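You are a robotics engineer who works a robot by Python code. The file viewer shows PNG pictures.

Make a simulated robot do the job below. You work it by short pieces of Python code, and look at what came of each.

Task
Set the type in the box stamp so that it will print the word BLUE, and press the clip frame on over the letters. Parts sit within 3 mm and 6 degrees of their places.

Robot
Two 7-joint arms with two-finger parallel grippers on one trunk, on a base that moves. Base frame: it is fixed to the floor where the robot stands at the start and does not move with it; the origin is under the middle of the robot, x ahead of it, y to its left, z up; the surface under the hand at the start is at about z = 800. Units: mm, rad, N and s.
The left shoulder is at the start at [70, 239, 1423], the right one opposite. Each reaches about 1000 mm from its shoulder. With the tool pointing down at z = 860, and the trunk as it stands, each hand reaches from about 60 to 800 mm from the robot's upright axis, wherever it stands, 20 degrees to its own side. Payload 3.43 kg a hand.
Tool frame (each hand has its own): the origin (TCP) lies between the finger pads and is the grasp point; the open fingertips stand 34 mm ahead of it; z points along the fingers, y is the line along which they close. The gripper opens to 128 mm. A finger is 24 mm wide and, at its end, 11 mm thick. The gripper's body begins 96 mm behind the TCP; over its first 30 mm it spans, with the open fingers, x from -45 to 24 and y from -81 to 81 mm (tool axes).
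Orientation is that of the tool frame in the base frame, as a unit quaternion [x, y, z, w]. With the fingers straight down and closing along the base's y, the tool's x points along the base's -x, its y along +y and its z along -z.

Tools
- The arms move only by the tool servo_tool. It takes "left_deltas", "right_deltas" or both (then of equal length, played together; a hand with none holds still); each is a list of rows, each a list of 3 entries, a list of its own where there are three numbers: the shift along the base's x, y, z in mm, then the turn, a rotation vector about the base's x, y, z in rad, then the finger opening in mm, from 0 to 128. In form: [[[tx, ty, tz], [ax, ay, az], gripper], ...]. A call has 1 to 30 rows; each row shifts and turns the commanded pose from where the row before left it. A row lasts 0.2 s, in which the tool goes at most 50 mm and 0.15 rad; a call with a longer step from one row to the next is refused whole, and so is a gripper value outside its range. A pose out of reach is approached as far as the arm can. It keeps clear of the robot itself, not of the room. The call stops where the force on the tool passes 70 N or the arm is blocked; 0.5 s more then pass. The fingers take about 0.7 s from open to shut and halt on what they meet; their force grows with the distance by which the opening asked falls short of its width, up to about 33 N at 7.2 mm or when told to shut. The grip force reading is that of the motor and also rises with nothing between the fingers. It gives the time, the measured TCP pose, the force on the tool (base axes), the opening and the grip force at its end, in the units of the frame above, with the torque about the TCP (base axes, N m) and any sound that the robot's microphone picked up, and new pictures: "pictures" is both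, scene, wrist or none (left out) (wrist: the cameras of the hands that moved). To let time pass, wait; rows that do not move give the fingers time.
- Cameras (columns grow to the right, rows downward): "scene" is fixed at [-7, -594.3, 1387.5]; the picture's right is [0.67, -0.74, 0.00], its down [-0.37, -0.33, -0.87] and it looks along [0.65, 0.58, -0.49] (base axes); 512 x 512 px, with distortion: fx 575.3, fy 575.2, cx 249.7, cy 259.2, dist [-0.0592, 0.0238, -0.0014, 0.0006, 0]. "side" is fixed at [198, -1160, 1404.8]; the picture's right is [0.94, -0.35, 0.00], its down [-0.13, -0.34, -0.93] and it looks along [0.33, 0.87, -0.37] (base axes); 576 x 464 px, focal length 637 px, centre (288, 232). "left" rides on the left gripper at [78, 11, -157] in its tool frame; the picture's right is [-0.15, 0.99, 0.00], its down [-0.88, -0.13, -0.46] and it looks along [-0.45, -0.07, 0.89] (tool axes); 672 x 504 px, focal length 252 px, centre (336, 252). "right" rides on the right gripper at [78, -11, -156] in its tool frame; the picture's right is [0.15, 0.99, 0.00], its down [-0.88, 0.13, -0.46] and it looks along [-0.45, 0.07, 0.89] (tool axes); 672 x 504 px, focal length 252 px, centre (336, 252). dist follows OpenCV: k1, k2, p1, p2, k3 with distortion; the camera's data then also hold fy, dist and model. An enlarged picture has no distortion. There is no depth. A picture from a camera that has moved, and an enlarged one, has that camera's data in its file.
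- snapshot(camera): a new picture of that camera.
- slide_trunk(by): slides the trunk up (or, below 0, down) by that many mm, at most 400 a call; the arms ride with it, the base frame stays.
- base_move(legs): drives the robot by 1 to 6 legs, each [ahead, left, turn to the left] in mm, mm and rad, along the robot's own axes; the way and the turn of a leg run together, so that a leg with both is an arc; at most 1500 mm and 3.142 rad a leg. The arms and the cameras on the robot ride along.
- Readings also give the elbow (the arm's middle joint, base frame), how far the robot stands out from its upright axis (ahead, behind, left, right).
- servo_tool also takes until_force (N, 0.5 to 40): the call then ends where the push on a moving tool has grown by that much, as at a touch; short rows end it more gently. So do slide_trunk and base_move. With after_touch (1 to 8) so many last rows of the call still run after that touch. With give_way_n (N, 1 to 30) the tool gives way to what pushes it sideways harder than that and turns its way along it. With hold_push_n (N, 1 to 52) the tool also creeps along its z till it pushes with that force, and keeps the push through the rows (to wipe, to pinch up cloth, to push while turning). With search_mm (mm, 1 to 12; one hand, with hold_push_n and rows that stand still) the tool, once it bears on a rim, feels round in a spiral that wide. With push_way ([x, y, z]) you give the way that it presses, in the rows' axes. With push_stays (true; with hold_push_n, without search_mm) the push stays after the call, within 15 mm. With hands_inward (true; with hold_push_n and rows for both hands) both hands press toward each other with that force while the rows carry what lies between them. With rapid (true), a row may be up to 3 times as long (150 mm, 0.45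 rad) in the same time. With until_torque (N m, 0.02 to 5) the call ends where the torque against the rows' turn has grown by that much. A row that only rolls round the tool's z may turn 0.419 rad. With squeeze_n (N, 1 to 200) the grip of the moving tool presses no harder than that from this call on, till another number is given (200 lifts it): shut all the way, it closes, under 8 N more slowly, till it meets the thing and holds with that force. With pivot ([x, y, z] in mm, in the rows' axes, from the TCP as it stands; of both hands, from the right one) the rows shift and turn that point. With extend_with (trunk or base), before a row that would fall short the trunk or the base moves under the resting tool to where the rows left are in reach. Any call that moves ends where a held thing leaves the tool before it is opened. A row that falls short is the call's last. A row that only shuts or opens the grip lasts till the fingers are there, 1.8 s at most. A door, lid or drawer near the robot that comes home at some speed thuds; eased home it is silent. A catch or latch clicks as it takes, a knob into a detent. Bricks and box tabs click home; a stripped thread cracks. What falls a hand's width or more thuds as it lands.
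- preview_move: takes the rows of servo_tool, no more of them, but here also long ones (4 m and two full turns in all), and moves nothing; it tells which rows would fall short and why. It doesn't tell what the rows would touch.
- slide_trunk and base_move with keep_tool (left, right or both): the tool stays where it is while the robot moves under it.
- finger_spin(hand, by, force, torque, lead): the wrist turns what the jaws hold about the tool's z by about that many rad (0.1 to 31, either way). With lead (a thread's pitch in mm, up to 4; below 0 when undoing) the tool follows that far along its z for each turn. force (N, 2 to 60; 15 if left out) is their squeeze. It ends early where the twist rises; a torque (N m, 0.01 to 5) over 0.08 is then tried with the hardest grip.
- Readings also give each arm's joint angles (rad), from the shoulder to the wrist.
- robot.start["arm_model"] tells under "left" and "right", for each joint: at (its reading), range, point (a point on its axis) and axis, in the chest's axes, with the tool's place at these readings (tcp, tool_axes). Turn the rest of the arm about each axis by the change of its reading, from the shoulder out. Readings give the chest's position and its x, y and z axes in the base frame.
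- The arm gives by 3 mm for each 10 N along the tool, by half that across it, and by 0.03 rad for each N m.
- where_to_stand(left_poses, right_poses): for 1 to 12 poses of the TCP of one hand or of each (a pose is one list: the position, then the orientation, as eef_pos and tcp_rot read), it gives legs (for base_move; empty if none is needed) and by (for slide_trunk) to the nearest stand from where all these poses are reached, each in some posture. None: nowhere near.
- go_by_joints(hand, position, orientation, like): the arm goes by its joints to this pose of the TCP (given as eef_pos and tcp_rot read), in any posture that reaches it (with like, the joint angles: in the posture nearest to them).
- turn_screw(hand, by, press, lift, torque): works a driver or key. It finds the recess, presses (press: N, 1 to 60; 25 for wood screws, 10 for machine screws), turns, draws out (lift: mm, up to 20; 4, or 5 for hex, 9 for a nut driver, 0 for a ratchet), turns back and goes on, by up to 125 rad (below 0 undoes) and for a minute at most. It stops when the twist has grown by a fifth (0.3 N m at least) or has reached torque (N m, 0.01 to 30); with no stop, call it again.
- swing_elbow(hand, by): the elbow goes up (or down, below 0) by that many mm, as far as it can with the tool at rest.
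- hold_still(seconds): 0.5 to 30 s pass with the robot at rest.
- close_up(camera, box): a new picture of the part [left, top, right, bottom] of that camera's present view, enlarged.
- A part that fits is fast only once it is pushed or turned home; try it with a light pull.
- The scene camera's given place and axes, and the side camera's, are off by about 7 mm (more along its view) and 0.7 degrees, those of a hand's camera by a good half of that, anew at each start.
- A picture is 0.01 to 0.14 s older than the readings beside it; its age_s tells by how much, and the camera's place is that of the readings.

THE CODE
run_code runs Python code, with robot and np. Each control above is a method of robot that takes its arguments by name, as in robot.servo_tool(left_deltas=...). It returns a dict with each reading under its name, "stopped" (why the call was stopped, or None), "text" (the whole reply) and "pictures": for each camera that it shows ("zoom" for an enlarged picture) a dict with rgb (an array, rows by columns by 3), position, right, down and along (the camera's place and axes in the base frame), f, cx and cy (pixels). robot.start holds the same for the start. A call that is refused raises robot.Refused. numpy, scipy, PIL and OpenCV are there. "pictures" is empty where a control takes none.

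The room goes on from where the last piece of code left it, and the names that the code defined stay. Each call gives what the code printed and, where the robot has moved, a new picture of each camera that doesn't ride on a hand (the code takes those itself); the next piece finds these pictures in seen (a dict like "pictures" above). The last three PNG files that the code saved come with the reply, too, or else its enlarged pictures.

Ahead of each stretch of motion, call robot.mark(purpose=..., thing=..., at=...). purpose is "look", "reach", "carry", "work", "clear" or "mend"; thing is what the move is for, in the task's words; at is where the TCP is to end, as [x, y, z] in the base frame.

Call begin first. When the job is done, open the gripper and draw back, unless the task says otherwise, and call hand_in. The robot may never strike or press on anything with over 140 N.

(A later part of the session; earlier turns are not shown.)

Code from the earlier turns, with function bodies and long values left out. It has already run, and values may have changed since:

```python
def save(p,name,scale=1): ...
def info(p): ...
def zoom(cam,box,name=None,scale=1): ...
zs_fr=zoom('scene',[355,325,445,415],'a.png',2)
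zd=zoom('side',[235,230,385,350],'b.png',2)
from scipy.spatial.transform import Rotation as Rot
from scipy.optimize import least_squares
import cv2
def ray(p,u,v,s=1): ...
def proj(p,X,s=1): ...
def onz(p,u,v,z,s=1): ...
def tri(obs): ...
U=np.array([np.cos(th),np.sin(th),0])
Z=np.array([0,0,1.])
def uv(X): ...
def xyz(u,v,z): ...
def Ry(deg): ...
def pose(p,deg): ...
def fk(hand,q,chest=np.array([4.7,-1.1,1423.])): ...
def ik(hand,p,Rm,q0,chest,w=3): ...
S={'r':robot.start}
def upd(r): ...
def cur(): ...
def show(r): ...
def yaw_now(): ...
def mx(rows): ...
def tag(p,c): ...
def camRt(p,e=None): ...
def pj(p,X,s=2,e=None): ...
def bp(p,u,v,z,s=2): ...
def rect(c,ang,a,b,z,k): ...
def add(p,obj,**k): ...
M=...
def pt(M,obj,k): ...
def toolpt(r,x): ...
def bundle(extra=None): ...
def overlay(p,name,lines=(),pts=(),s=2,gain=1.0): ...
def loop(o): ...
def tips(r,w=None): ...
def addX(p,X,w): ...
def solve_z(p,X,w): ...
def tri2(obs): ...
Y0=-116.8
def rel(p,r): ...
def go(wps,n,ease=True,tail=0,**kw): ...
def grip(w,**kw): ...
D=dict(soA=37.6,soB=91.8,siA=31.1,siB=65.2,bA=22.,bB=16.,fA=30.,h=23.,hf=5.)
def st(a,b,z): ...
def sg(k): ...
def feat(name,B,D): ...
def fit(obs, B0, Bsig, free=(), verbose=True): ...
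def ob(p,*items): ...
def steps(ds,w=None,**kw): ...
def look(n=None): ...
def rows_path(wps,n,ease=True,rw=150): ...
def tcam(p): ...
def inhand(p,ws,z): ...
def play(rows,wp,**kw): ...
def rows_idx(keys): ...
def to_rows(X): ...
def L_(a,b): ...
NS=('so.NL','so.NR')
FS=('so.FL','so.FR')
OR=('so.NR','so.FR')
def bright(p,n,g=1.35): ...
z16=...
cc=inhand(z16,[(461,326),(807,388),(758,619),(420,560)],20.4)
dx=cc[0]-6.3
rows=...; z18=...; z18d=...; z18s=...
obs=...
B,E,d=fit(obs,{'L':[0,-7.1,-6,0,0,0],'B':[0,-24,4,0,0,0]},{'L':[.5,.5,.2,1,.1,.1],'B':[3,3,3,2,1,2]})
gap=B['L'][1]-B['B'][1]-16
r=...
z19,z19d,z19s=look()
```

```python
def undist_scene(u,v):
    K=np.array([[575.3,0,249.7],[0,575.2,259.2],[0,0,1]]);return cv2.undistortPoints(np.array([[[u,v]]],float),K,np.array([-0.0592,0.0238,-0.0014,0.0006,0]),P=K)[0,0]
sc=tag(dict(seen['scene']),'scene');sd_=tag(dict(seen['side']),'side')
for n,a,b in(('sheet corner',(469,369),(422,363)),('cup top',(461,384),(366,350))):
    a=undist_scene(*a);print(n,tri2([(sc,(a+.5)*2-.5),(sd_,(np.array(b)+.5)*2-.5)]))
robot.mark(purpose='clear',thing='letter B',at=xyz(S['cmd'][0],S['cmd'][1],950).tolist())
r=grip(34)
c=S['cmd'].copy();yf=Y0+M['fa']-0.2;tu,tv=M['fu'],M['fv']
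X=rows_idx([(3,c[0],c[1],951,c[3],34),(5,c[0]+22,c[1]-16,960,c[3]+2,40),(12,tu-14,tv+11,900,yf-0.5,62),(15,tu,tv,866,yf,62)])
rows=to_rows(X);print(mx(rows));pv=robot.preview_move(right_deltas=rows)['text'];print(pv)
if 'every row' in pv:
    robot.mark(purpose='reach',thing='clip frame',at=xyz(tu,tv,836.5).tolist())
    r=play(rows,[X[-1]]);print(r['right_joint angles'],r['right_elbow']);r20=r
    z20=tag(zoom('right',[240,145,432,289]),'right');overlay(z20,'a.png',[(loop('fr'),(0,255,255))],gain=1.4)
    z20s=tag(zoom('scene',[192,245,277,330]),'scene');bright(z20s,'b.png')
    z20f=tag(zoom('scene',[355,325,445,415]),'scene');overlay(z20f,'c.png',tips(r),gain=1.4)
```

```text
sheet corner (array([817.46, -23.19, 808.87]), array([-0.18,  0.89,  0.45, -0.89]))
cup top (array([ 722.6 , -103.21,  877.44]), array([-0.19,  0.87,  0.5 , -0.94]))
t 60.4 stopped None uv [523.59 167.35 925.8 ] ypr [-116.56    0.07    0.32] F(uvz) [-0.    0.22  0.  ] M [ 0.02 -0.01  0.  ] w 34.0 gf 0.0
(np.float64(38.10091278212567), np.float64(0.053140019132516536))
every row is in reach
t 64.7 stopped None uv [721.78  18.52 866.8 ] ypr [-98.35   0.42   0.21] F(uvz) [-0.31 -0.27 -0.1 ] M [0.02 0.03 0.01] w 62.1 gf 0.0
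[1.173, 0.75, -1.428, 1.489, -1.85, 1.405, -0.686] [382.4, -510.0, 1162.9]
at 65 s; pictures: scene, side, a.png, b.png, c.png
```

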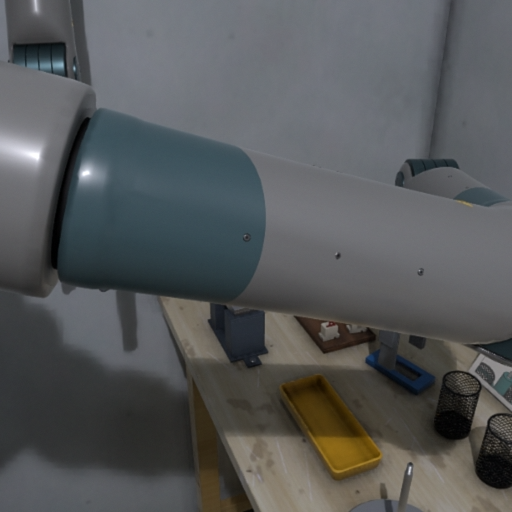

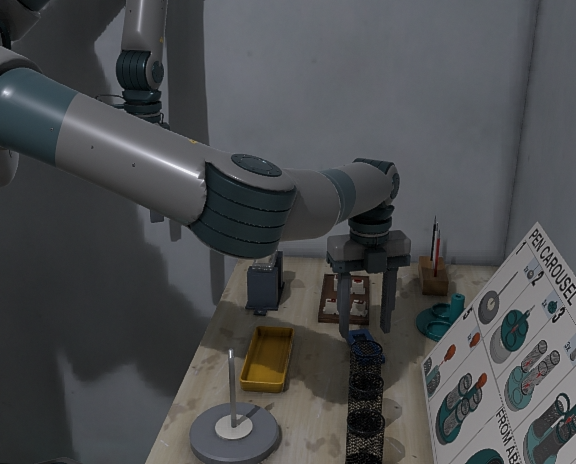

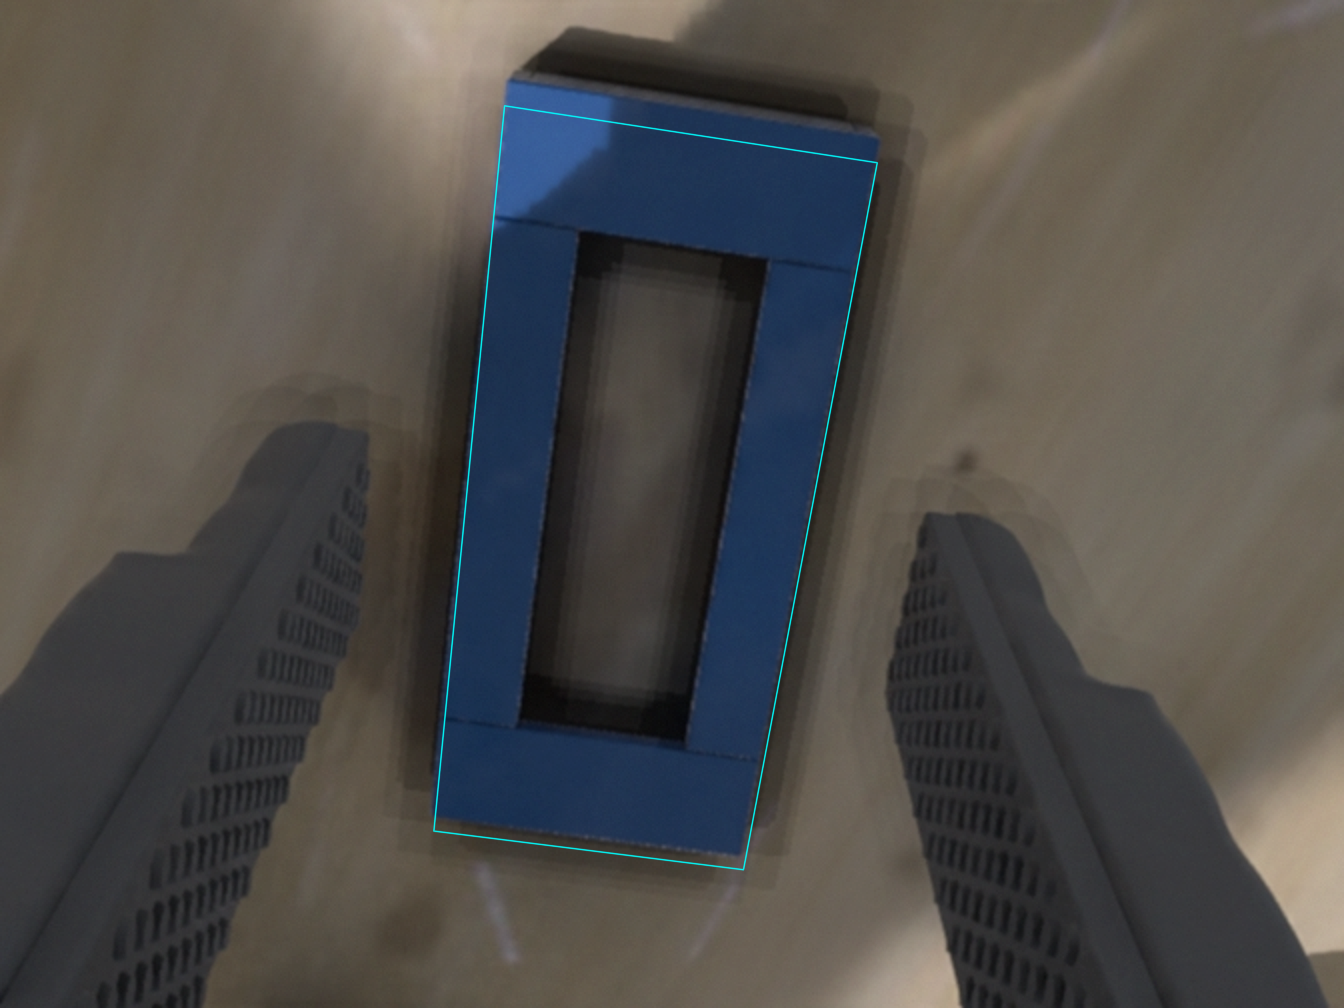

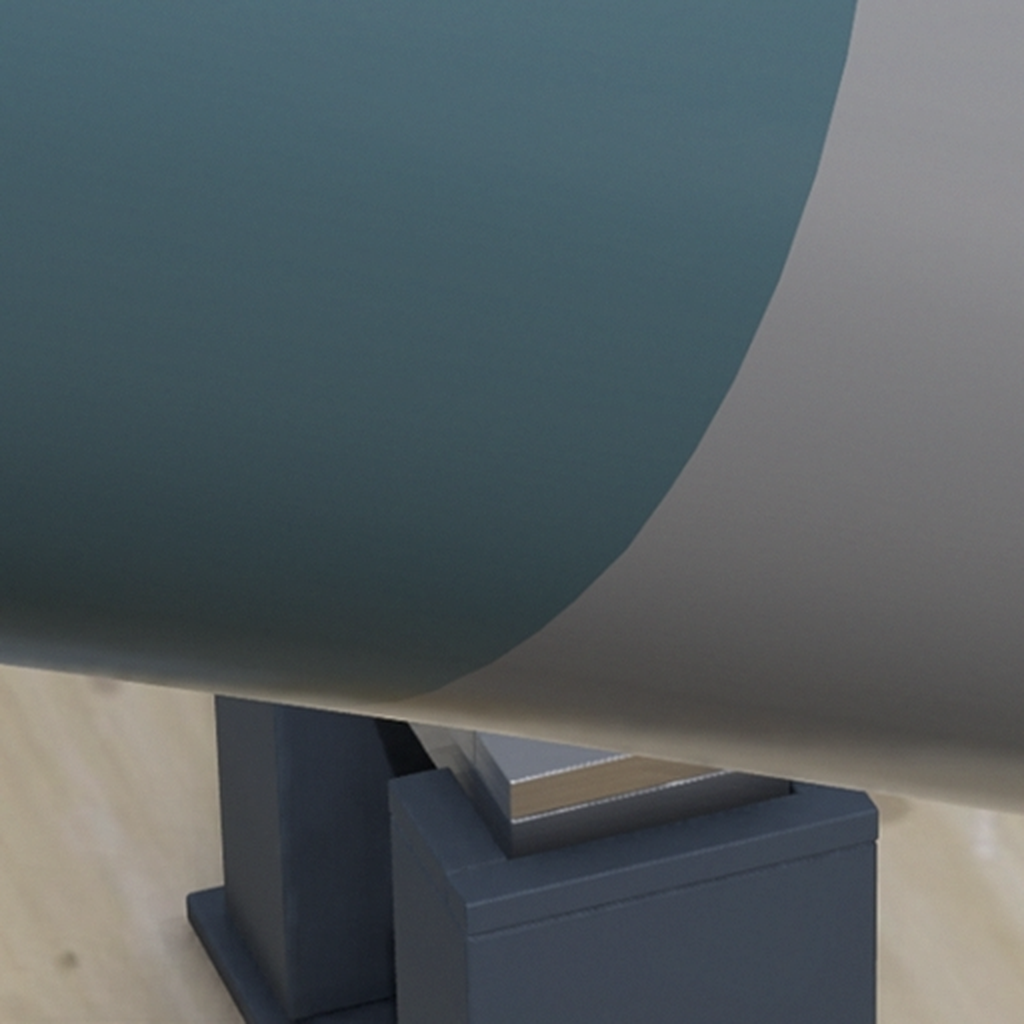

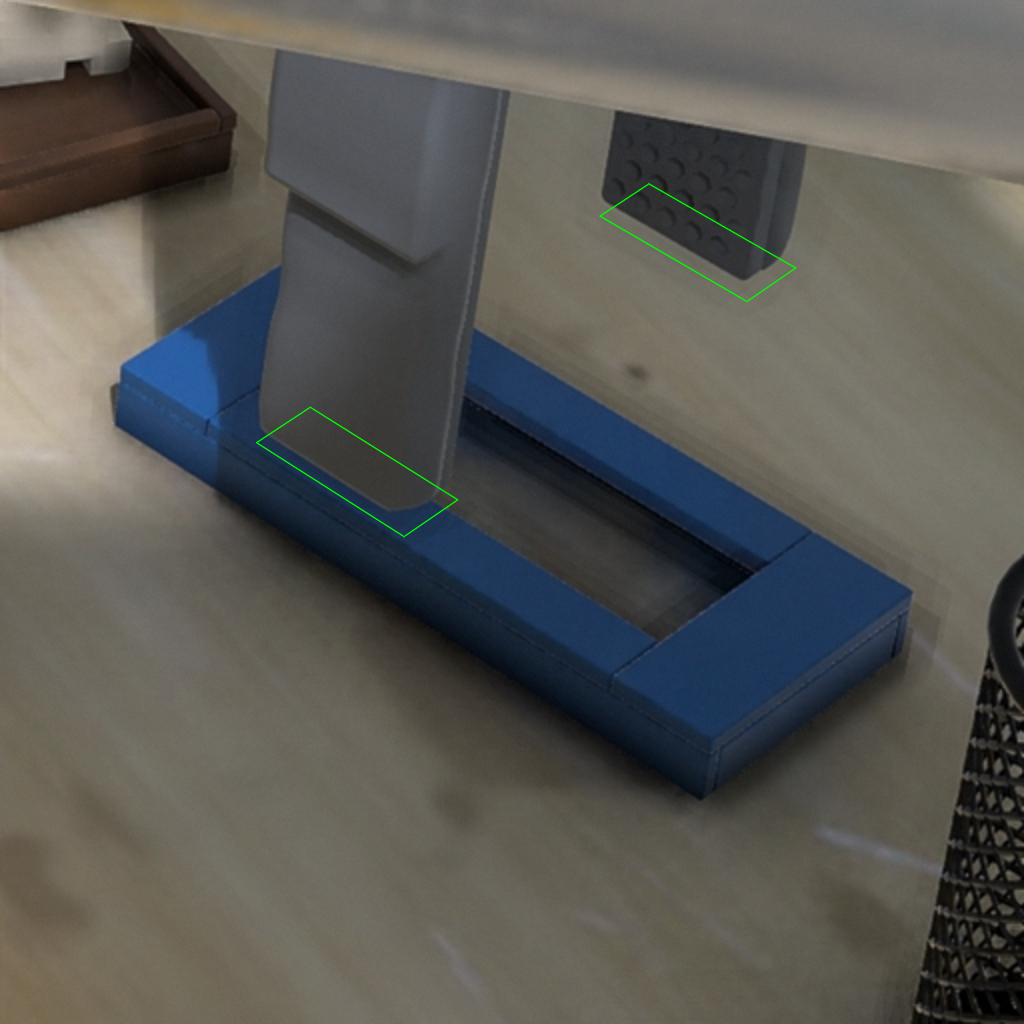

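```python
fo=[(508,80),(879,137),(744,856),(432,818)];fi=[(581,231),(768,258),(686,749),(517,727)]
for z in(54,55.5,57): inhand(z20,fo,z);inhand(z20,fi,z)
Rq=Rot.from_quat(r20['right_tcp_rot'])
def f(x):
    T=x[:3];Rt=Rot.from_rotvec(x[3:6]*1e-3)*Rq;fu,fv,fa,fz,A,Bq,hh=x[6:13];res=[]
    for k,w in zip(('NL','FL','FR','NR'),fo):
        res.append((pj(tcam(z20),Rt.inv().apply(rect((fu,fv),fa,A,Bq,fz,k)-T))-w)/2)
    for k,w in dict(NL=(121,368),FL=(324,238),FR=(912,592),NR=(711,740)).items(): res.append((pj(zs_fr,rect((fu,fv),fa,A,Bq,fz,k))-w)/2)
    for k,w in dict(NL=(116,425),NR=(702,799)).items(): res.append((pj(zs_fr,rect((fu,fv),fa,A,Bq,fz-hh,k))-w)/2)
    for k,w in dict(NL=(835,779),FL=(1015,761)).items(): res.append((pj(zd,rect((fu,fv),fa,A,Bq,fz,k))-w)/3)
    for xx,w in(([12,31.7,34],(602,202)),([-12,31.7,34],(745,281))): res.append((pj(z20f,T+Rt.apply(xx))-w)/2)
    res.append((T-np.array(r20['right_eef_pos']))/1.0);res.append(x[3:6]/3)
    return np.concatenate(res)
s=least_squares(f,np.r_[r20['right_eef_pos'],0,0,0,M['fu'],M['fv'],M['fa'],M['fz'],44,98,11]);print(uv(s.x[:3]),s.x[3:],s.fun)
```

```text
centre [ 0.57 -0.27 54.  ] len 43.09 wid 96.56 front x 48.85 yaw(world sense) 0.36 0.06
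centre [ 0.66 -0.38 54.  ] len 22.57 wid 65.75 front x 33.54 yaw(world sense) 0.32 -0.09
centre [ 0.05 -0.23 55.5 ] len 43.39 wid 97.24 front x 48.67 yaw(world sense) 0.36 0.06
centre [ 0.14 -0.34 55.5 ] len 22.73 wid 66.22 front x 33.25 yaw(world sense) 0.32 -0.09
centre [-0.48 -0.19 57.  ] len 43.7 wid 97.93 front x 48.49 yaw(world sense) 0.36 0.06
centre [-0.39 -0.3  57.  ] len 22.89 wid 66.68 front x 32.96 yaw(world sense) 0.32 -0.09
[721.77  19.52 868.42] [  0.51  -0.94  -0.84 721.84  19.53  18.43 811.09  43.73  97.58  10.14] [-0.67 -0.02  0.45  0.67 -0.78 -0.16  0.58 -0.79  0.09 -0.47 -0.4   0.54  0.52 -0.36  0.66 -0.08 -0.75 -0.34 -0.23  0.2   0.57  0.53  0.27 -0.1
 -1.07 -1.09  0.84  2.    0.44  0.89  1.62  0.17 -0.31 -0.28]
at 65 s; pictures: none, as the robot has not moved
```

```python
c=S['cmd'].copy()
r=go([(c[0]-0.1,c[1]-0.4,c[2]-31.0,c[3]+0.15,56)],6,until_force=6)
if r['stopped'] is None:
    r=grip(0,squeeze_n=200);r21=r
z21=tag(zoom('right',[240,145,432,289]),'right');bright(z21,'a.png')
z21f=tag(zoom('scene',[355,325,445,415]),'scene');bright(z21f,'b.png')
```

```text
t 66.6 stopped None uv [721.33  17.63 835.6 ] ypr [-98.03   0.35   0.3 ] F(uvz) [0.53 0.49 0.3 ] M [0. 0. 0.] w 56.4 gf 0.0
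t 68.2 stopped None uv [721.51  17.72 835.7 ] ypr [-98.02   0.52   0.45] F(uvz) [-0.    0.22  1.4 ] M [ 0.08  0.03 -0.01] w 43.1 gf 33.2
at 68 s; pictures: scene, side, a.png, b.png
```

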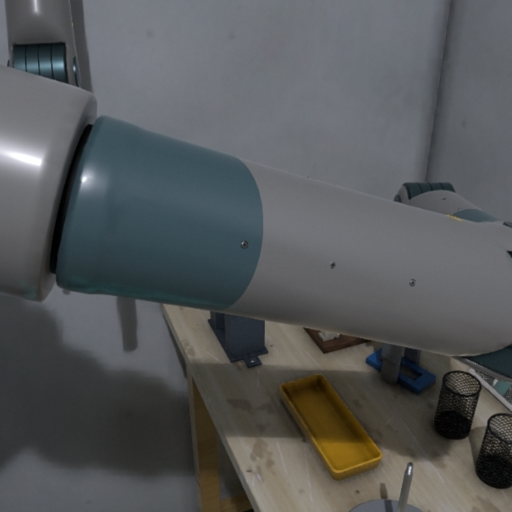

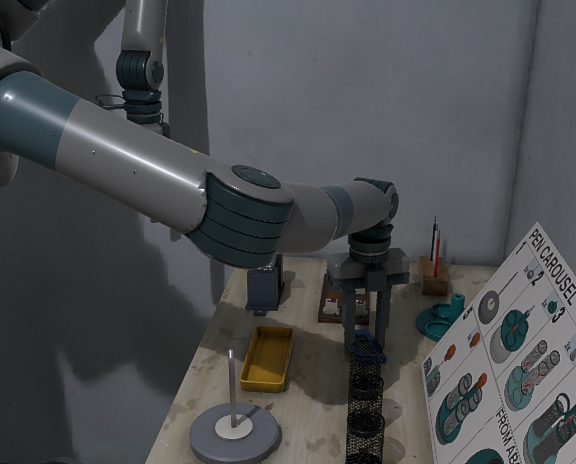

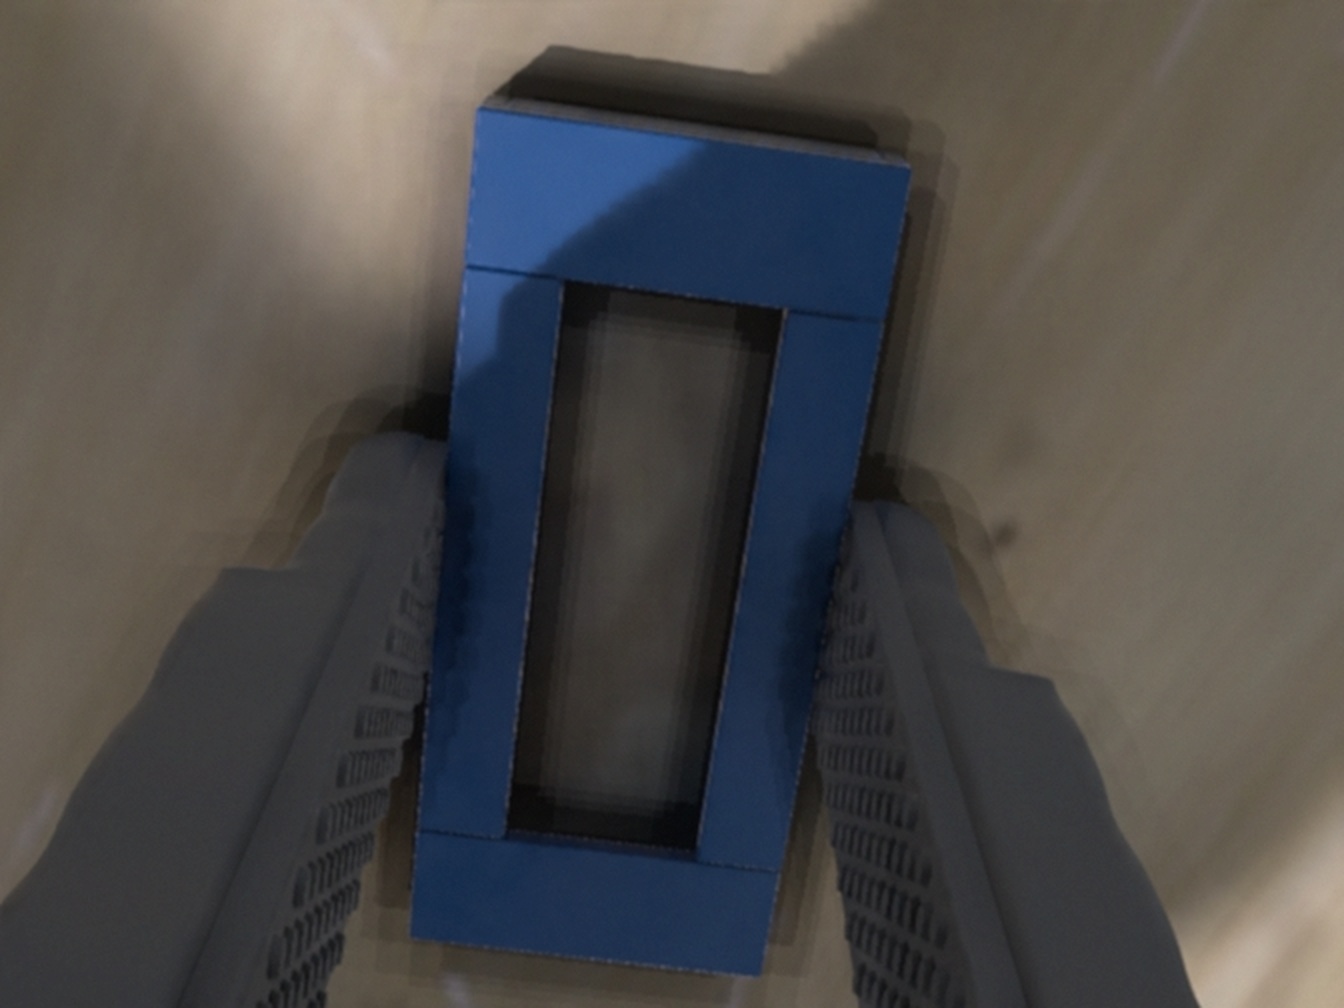

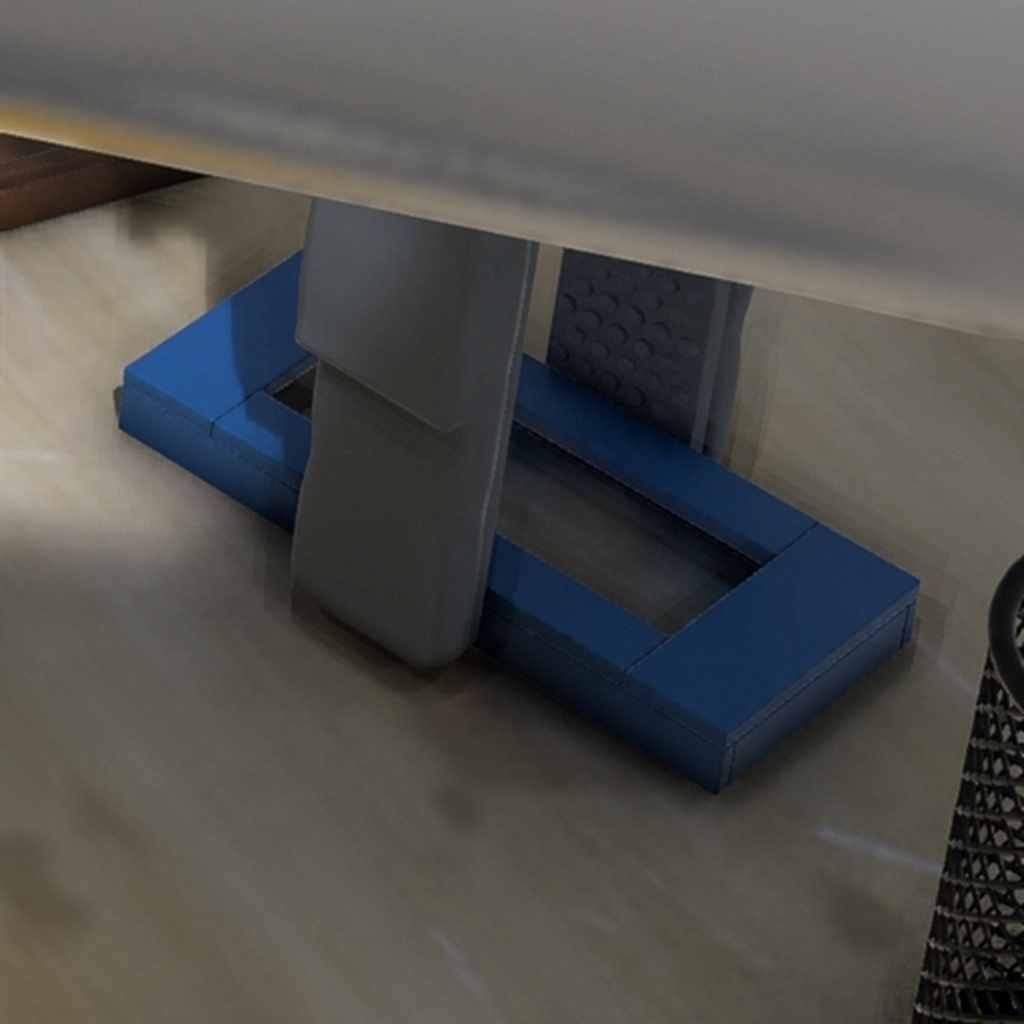

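```python
fo=[(479,108),(911,167),(762,977),(411,937)];fi=[(564,281),(786,310),(697,860),(506,838)]
cc=inhand(z21,fo,25.3);inhand(z21,fi,25.3)
c=S['cmd'].copy();ys=-117.2
X=rows_idx([(3,c[0],c[1],868,c[3],0),(8,650,80,940,c[3]-7,0),(13,548,178,962,ys+1,0),(16,524.5,197.5,955,ys,0),(19,523.5,198.6-cc[0],939.5,ys,0)])
rows=to_rows(X);print(mx(rows))
robot.mark(purpose='carry',thing='clip frame',at=xyz(523.5,198.5,916).tolist())
r=play(rows,[X[-1]]);r22=r
def look2():
    a=tag(zoom('right',[250,150,426,290]),'right');b=tag(zoom('side',[220,205,316,282]),'side');c=tag(zoom('scene',[192,245,277,330]),'scene')
    for p,nm in((a,'a.png'),(b,'b.png'),(c,'c.png')): bright(p,nm)
    return a,b,c
z22,z22d,z22s=look2()
```

```text
centre [ 0.75  0.2  25.3 ] len 43.51 wid 97.88 front x 49.68 yaw(world sense) 0.91 0.88
centre [ 0.74  0.19 25.3 ] len 23.08 wid 66.57 front x 34.03 yaw(world sense) 1.01 0.88
(np.float64(33.373151533518616), np.float64(0.04650588446737016))
t 72.4 stopped None uv [522.62 197.   940.4 ] ypr [-116.91    0.1     0.06] F(uvz) [ 0.22  0.45 -0.8 ] M [ 0.   -0.04  0.02] w 43.1 gf 33.5
at 72 s; pictures: scene, side, a.png, b.png, c.png
```

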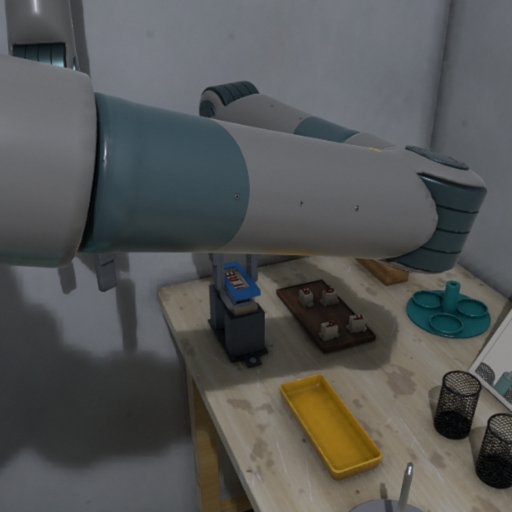

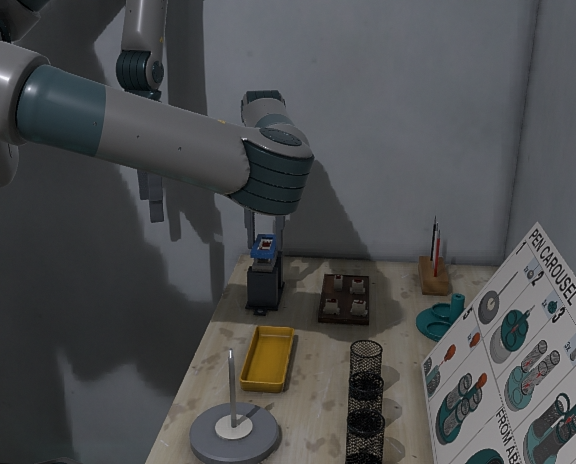

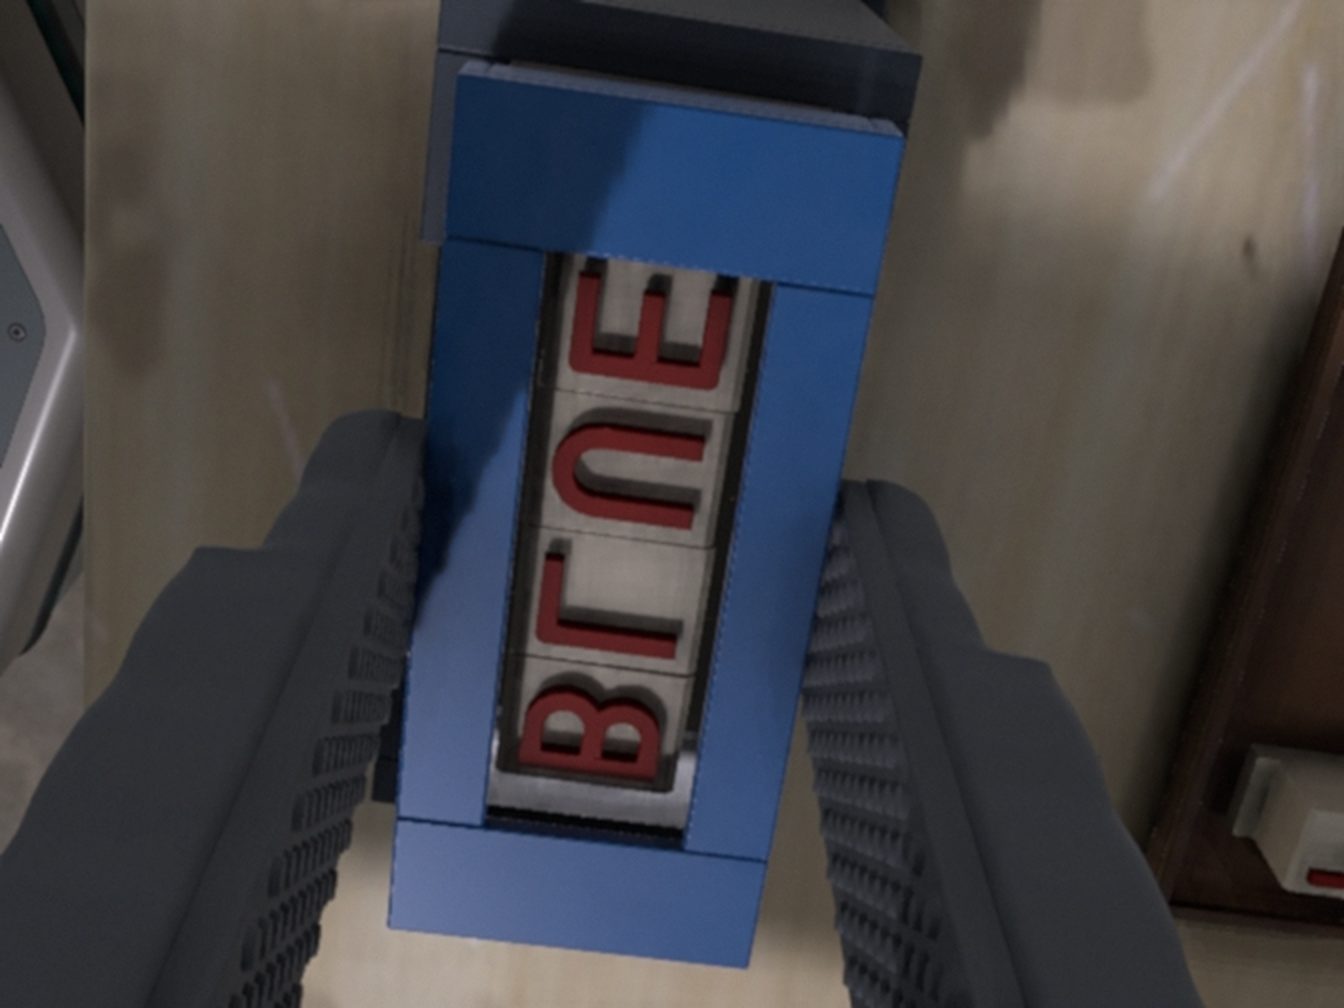

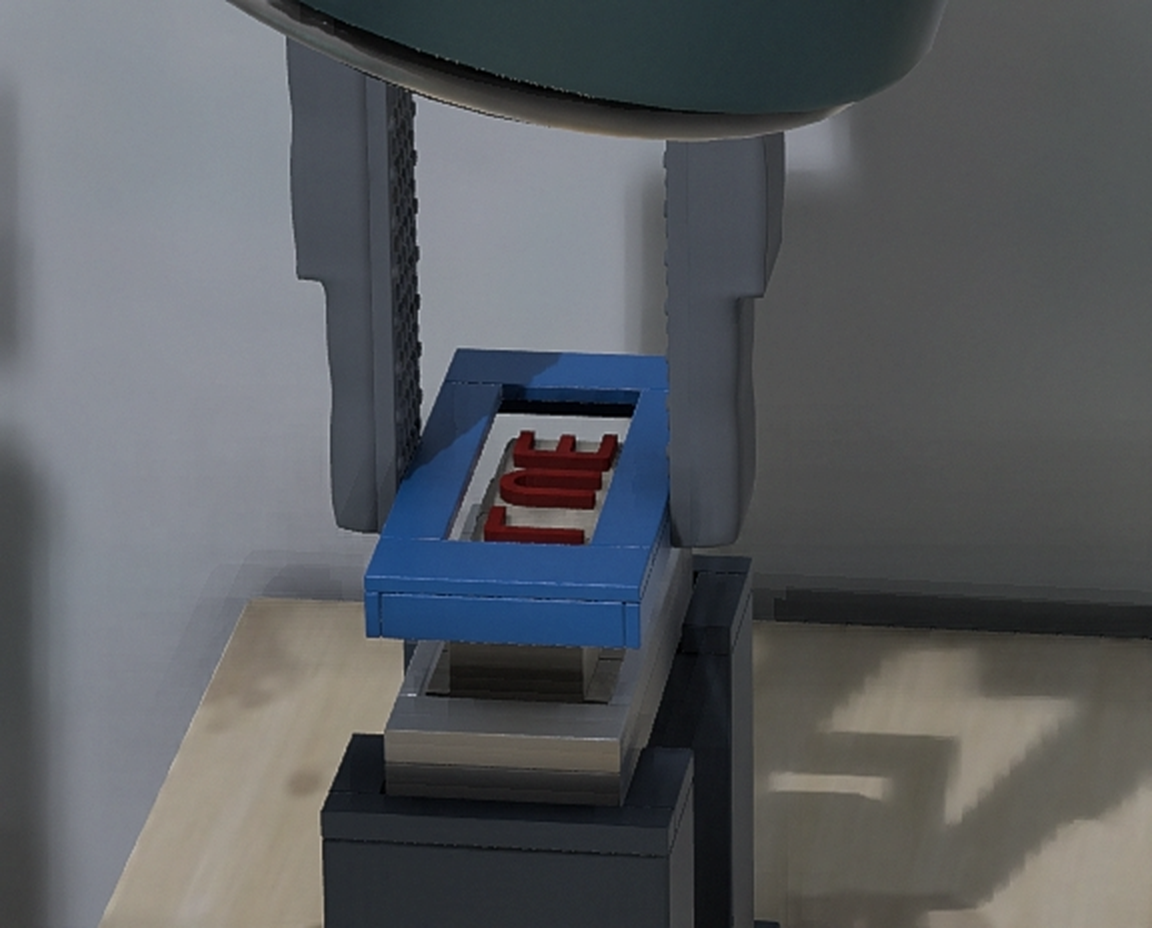

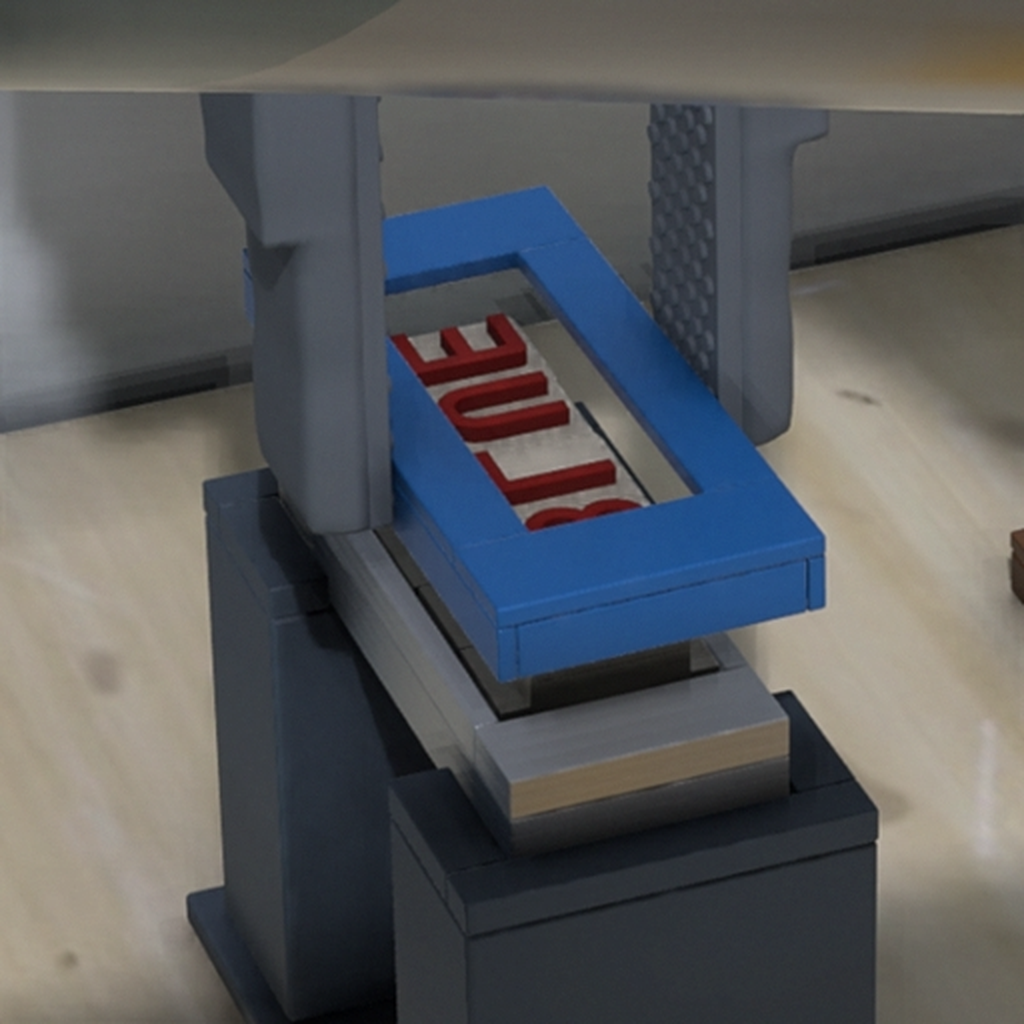

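```python
D.update(foA=43.7,foB=97.7,fiA=23.0,fiB=66.5,fh=10.7)
_feat=feat
def feat(name,B,D):
    o,k=name.split('.')
    if o.startswith('F_'):
        sa,sb=sg(k);b=B['F'];key='fi' if o=='F_in' else 'fo'
        return st(*(Rot.from_euler('ZYX',b[3:6],degrees=True).apply([sa*D[key+'A']/2,sb*D[key+'B']/2,-D['fh'] if o=='F_bot' else 0])+b[:3]))
    return _feat(name,B,D)
obs=ob(z22,('F_out.NL',(458,73)),('F_out.FL',(904,137)),('F_out.FR',(748,968)),('F_out.NR',(388,927)),
  ('F_in.NL',(546,251)),('F_in.FL',(777,283)),('F_in.FR',(685,851)),('F_in.NR',(483,825)),
  ('E_top.NR',(553,390)),('E_top.FR',(739,412)),('L_top.NL',(535,525)),('L_top.FL',(717,547)),('L_top.NR',(520,655)),('L_top.FR',(696,676)),('B_top.NR',(500,770)),('B_top.FR',(672,791)))
obs+=ob(z22d,('so.NR',(385,732)),('so.FR',(620,738)),('F_out.NL',(456,348)),('F_out.NR',(365,576)),('F_out.FR',(641,586)),('F_bot.NR',(366,637)),('F_bot.FR',(640,648)),
  ('F_in.NL',(503,384)),('F_in.FL',(639,390)),('F_in.NR',(446,540)),('F_in.FR',(591,545)))
obs+=ob(z22s,('so.NR',(511,780)),('so.FR',(789,719)),('si.NR',(498,720)),('si.FR',(724,670)),('F_out.FL',(546,185)),('F_out.FR',(825,537)),('F_out.NR',(499,608)),
  ('F_bot.NR',(501,683)),('F_bot.FR',(824,607)),('F_in.FL',(519,251)),('F_in.FR',(705,492)),('F_in.NR',(529,531)))
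# the stamp's left end, from the picture taken just before (the stamp has not moved since)
obs+=ob(z19s,('so.NL',(277,426)),('si.NL',(333,470)))+ob(z19d,('so.FL',(693,512)))
sb=[.3,.2,.15,.5,.1,.1]
B,E,d=fit(obs,{'E':[0.2,24.8,-6,0,0,0],'L':[0.25,-7.15,-6,0.3,0,0],'B':[0.3,-23.2,-6,0.2,0,0],'F':[0,0,26,0,0,0]},{'E':sb,'L':sb,'B':sb,'F':[3,3,3,2,2,3]},free=['foA','foB','fiA','fiB','fh','bA'])
```

```text
E [ 0.58 24.76 -6.    0.45  0.01  0.  ] +- [0.27 0.18 0.15 0.68 0.1  0.1 ]
L [ 0.81 -7.21 -5.98  0.49  0.01  0.  ] +- [0.2  0.17 0.15 0.42 0.1  0.1 ]
B [  0.33 -23.14  -6.01   0.28   0.    -0.01] +- [0.2  0.18 0.15 0.46 0.1  0.1 ]
F [ 0.38  0.2  27.57  0.76 -0.05 -0.42] +- [0.15 0.17 0.18 0.12 0.27 0.16]
{'right': array([-0.37,  1.28,  0.22, -0.99, -1.13,  0.2 ]), 'scene': array([-0.46,  0.6 ,  0.9 ,  0.26,  0.68,  0.08]), 'side': array([-0.5 ,  0.09, -0.51, -0.13,  0.31,  0.93])} {'foA': 43.61, 'foB': 97.71, 'fiA': 23.53, 'fiB': 66.57, 'fh': 10.62, 'bA': 20.81}
big right E_top.NR [-2.22 -2.68]
big side so.NR [-0.01 -3.04]
big scene so.NL [ 3.23 -0.9 ]
at 72 s; pictures: none, as the robot has not moved
```

```python
rows=[[xyz(-0.25,-0.3,-1.5).tolist(),(np.radians(0.42)*U+np.radians(-0.75)*Z).tolist(),0]]
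for dz in(1.5,2,2,2.5,3,3,2.5,2,1.5,1.5,1.5,1.2): rows.append([xyz(0,0,-dz).tolist(),[0,0,0],0])
print(sum(r_[0][2] for r_ in rows))
r=upd(robot.servo_tool(right_deltas=rows,until_force=5));show(r);print(r['text'][-600:])
z23,z23d,z23s=look2()
```

```text
-25.7
t 75.9 stopped stopped in row 13 (right hand): the force on the tool changed by as much as was asked; the commanded pose now lies on the row's line, as far along as the tool got uv [523.33 196.24 916.9 ] ypr [-117.33    0.45    0.14] F(uvz) [-1.82 -2.6   0.6 ] M [-0.06  0.07  0.  ] w 43.1 gf 33.0
force: 33.0
right_joint angles: [1.203, 0.419, -1.45, 1.803, -1.913, 1.606, 0.265]
right_elbow: [450.4, -381.6, 1150.7]
right joints allow a turn about the tool's z of: [2.967, -3.316]
trunk travel left (down, up): [-773.0, 167.0]
robot x, y, heading: [1.0, 2.8, -0.002]
stands out: [624.0, 299.0, 305.0, 452.0]
chest position: [4.9, -1.4, 1291.7]
chest axes: [[1.0, 0.0, -0.0037], [0.0, 1.0, 0.0008], [0.0037, -0.0008, 1.0]]
heard: snap
stopped in row 13 (right hand): the force on the tool changed by as much as was asked; the commanded pose now lies on the row's line, as far along as the tool got
at 76 s; pictures: scene, side, a.png, b.png, c.png
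```

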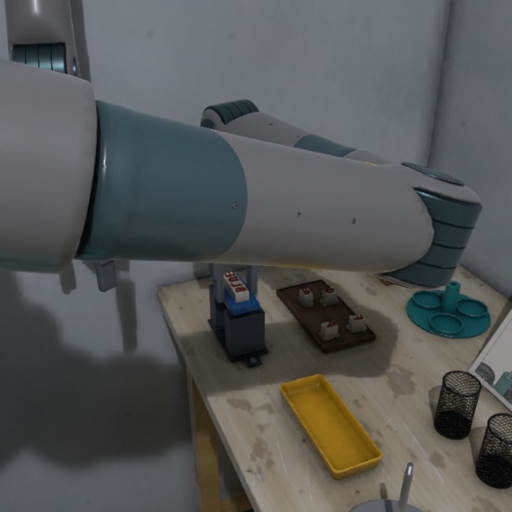

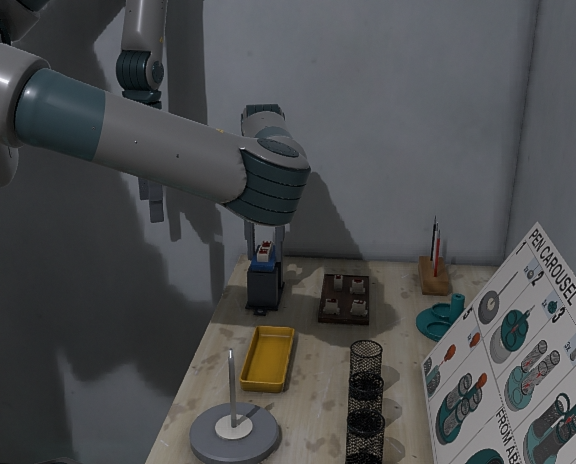

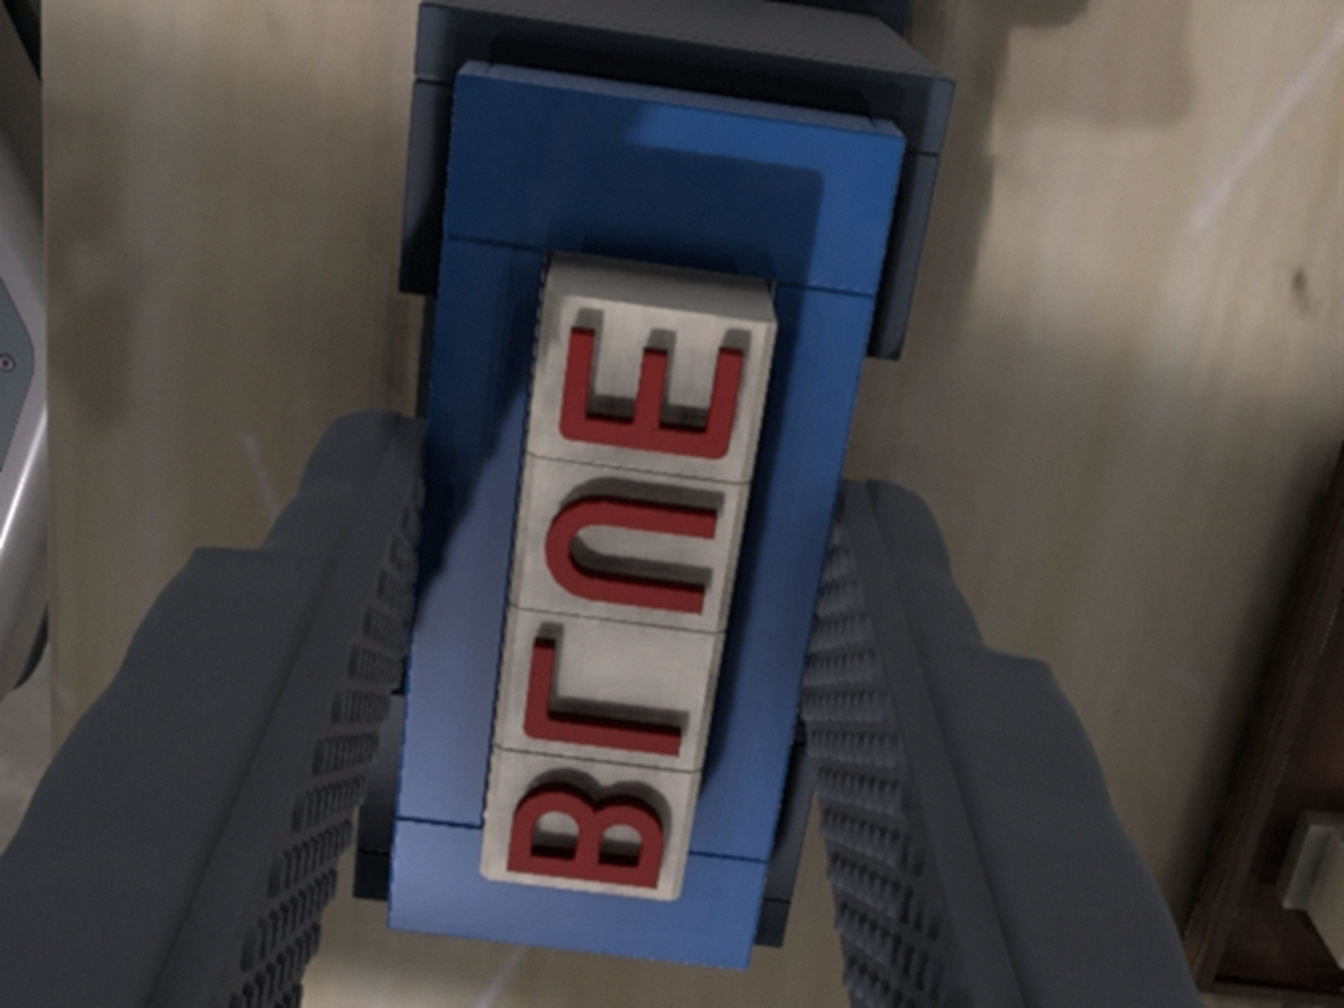

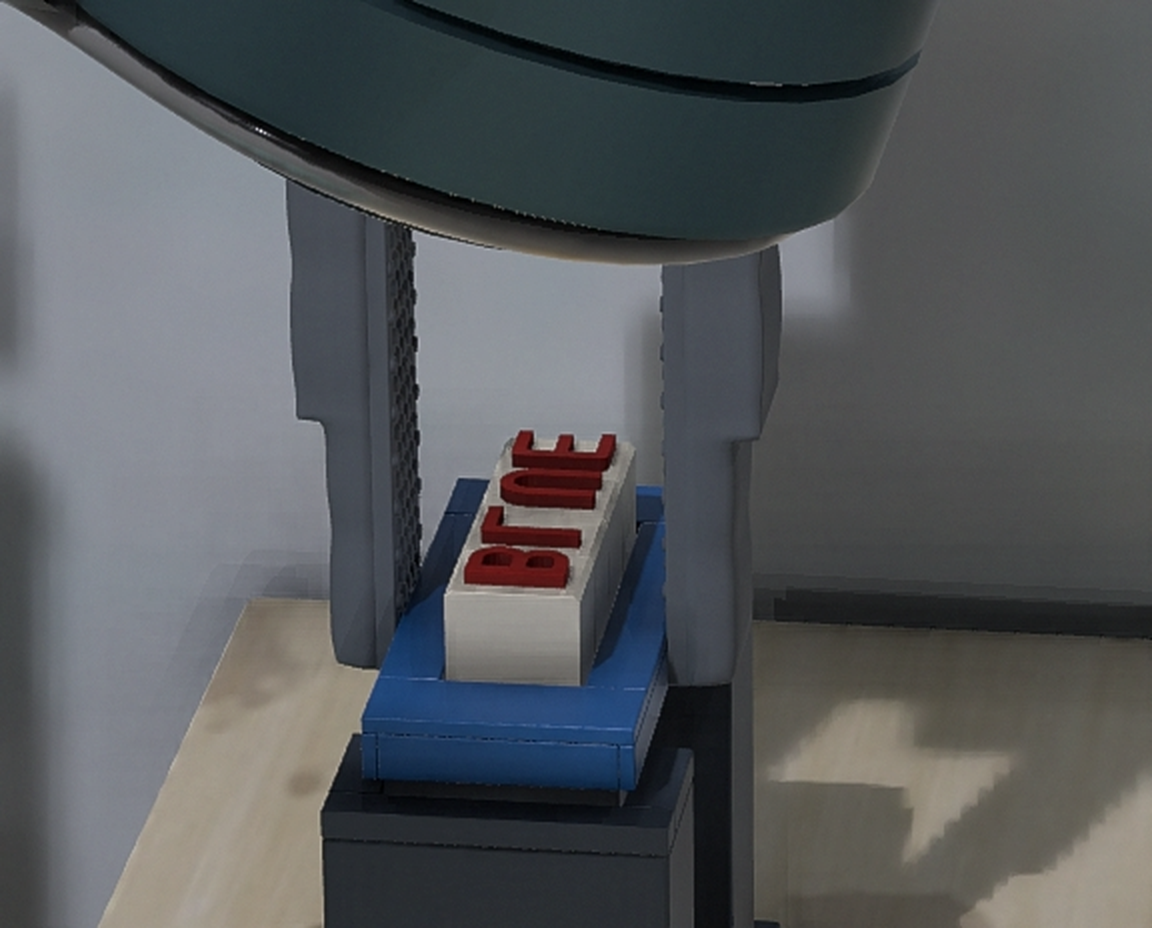

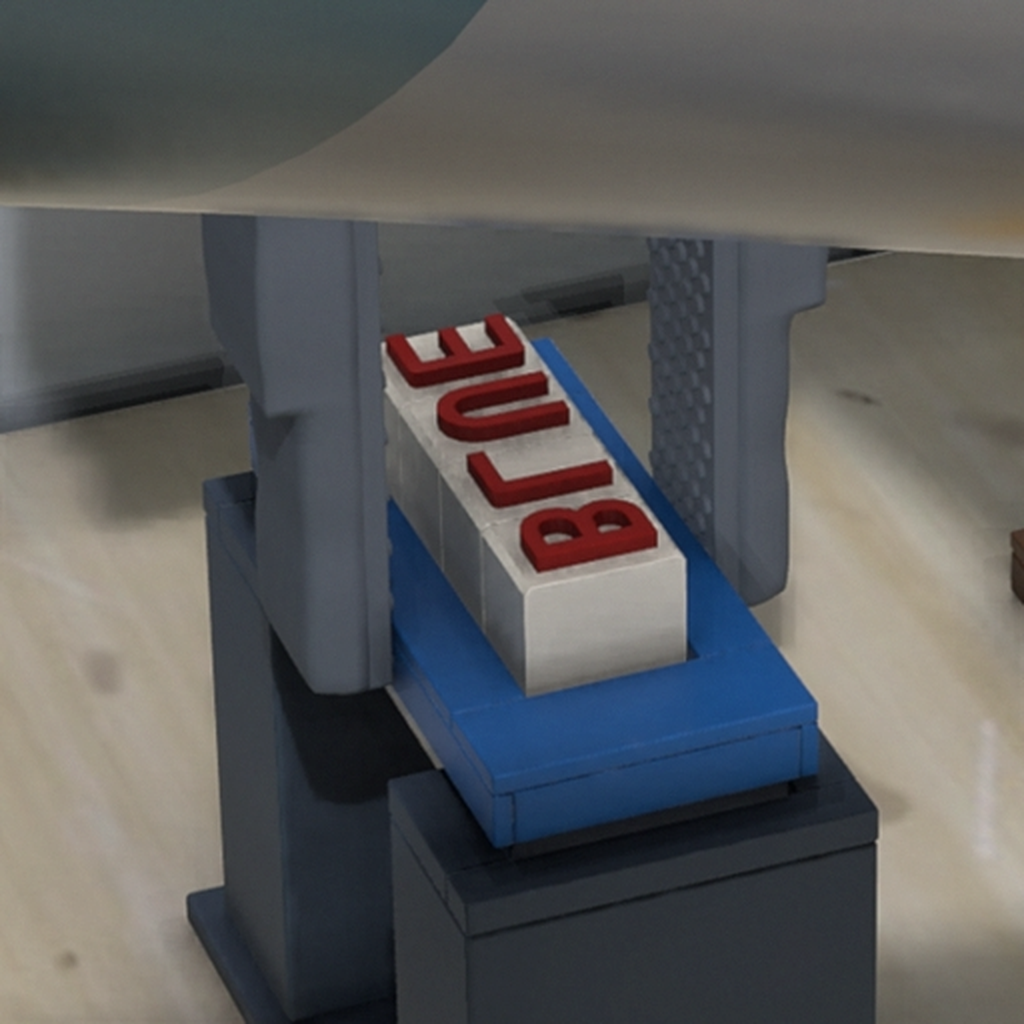

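```python
obs=ob(z23d,('F_out.NL',(458,478)),('F_out.NR',(362,717)),('F_out.FR',(635,728)),('F_bot.NR',(363,778)),('F_bot.FR',(635,790)),('B_top.NR',(444,593)),('B_top.FR',(580,597)))
obs+=ob(z23s,('F_out.FL',(549,338)),('F_out.FR',(817,703)),('F_out.NR',(494,777)),('F_bot.NR',(495,848)),('F_bot.FR',(816,772)),('F_in.FR',(698,655)),('B_top.NR',(524,590)),('B_top.FR',(687,556)))
obs+=ob(z19d,('so.NR',(385,732)),('so.FR',(620,738)),('so.FL',(693,512)))+ob(z19s,('so.NR',(510,780)),('so.FR',(789,719)),('so.NL',(277,426)))
B,E,d=fit(obs,{'B':[0,-23.2,-6,0.2,0,0],'F':[0,0,3,0,0,0]},{'B':sb,'F':[3,3,3,2,2,3]})
robot.mark(purpose='work',thing='clip frame',at=xyz(523.3,197,915.5).tolist())
r=upd(robot.servo_tool(right_deltas=[[xyz(-0.1,-0.1,-1.2).tolist(),[0,0,0],0]]*2+[[[0,0,-1.2],[0,0,0],0]]*4,until_force=18));show(r);print(r['text'][-300:])
z24,z24d,z24s=look2()
```

```text
B [ -0.14 -23.24  -6.02   0.1   -0.01   0.01] +- [0.2  0.19 0.13 0.48 0.1  0.1 ]
F [-0.19  0.25  3.19  0.17 -0.17 -0.12] +- [0.2  0.53 0.36 0.15 0.3  0.19]
{'scene': array([-0.32,  0.42,  0.87,  0.11,  0.56,  0.3 ]), 'side': array([-0.24,  0.02,  0.04, -0.25,  0.17,  1.13])} {}
big side so.NR [-0.72 -3.15]
big scene so.NL [ 3.1  -0.53]
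t 77.3 stopped None uv [523.33 196.24 916.9 ] ypr [-117.33    0.61    0.1 ] F(uvz) [-2.31 -4.3  16.4 ] M [-0.14  0.13  0.01] w 43.1 gf 32.8
ts allow a turn about the tool's z of: [2.967, -3.316]
trunk travel left (down, up): [-773.0, 167.0]
robot x, y, heading: [1.0, 2.8, -0.002]
stands out: [624.0, 299.0, 305.0, 451.0]
chest position: [3.2, -1.8, 1292.3]
chest axes: [[1.0, -0.0002, -0.0022], [0.0002, 1.0, 0.001], [0.0022, -0.001, 1.0]]
at 77 s; pictures: scene, side, a.png, b.png, c.png
```

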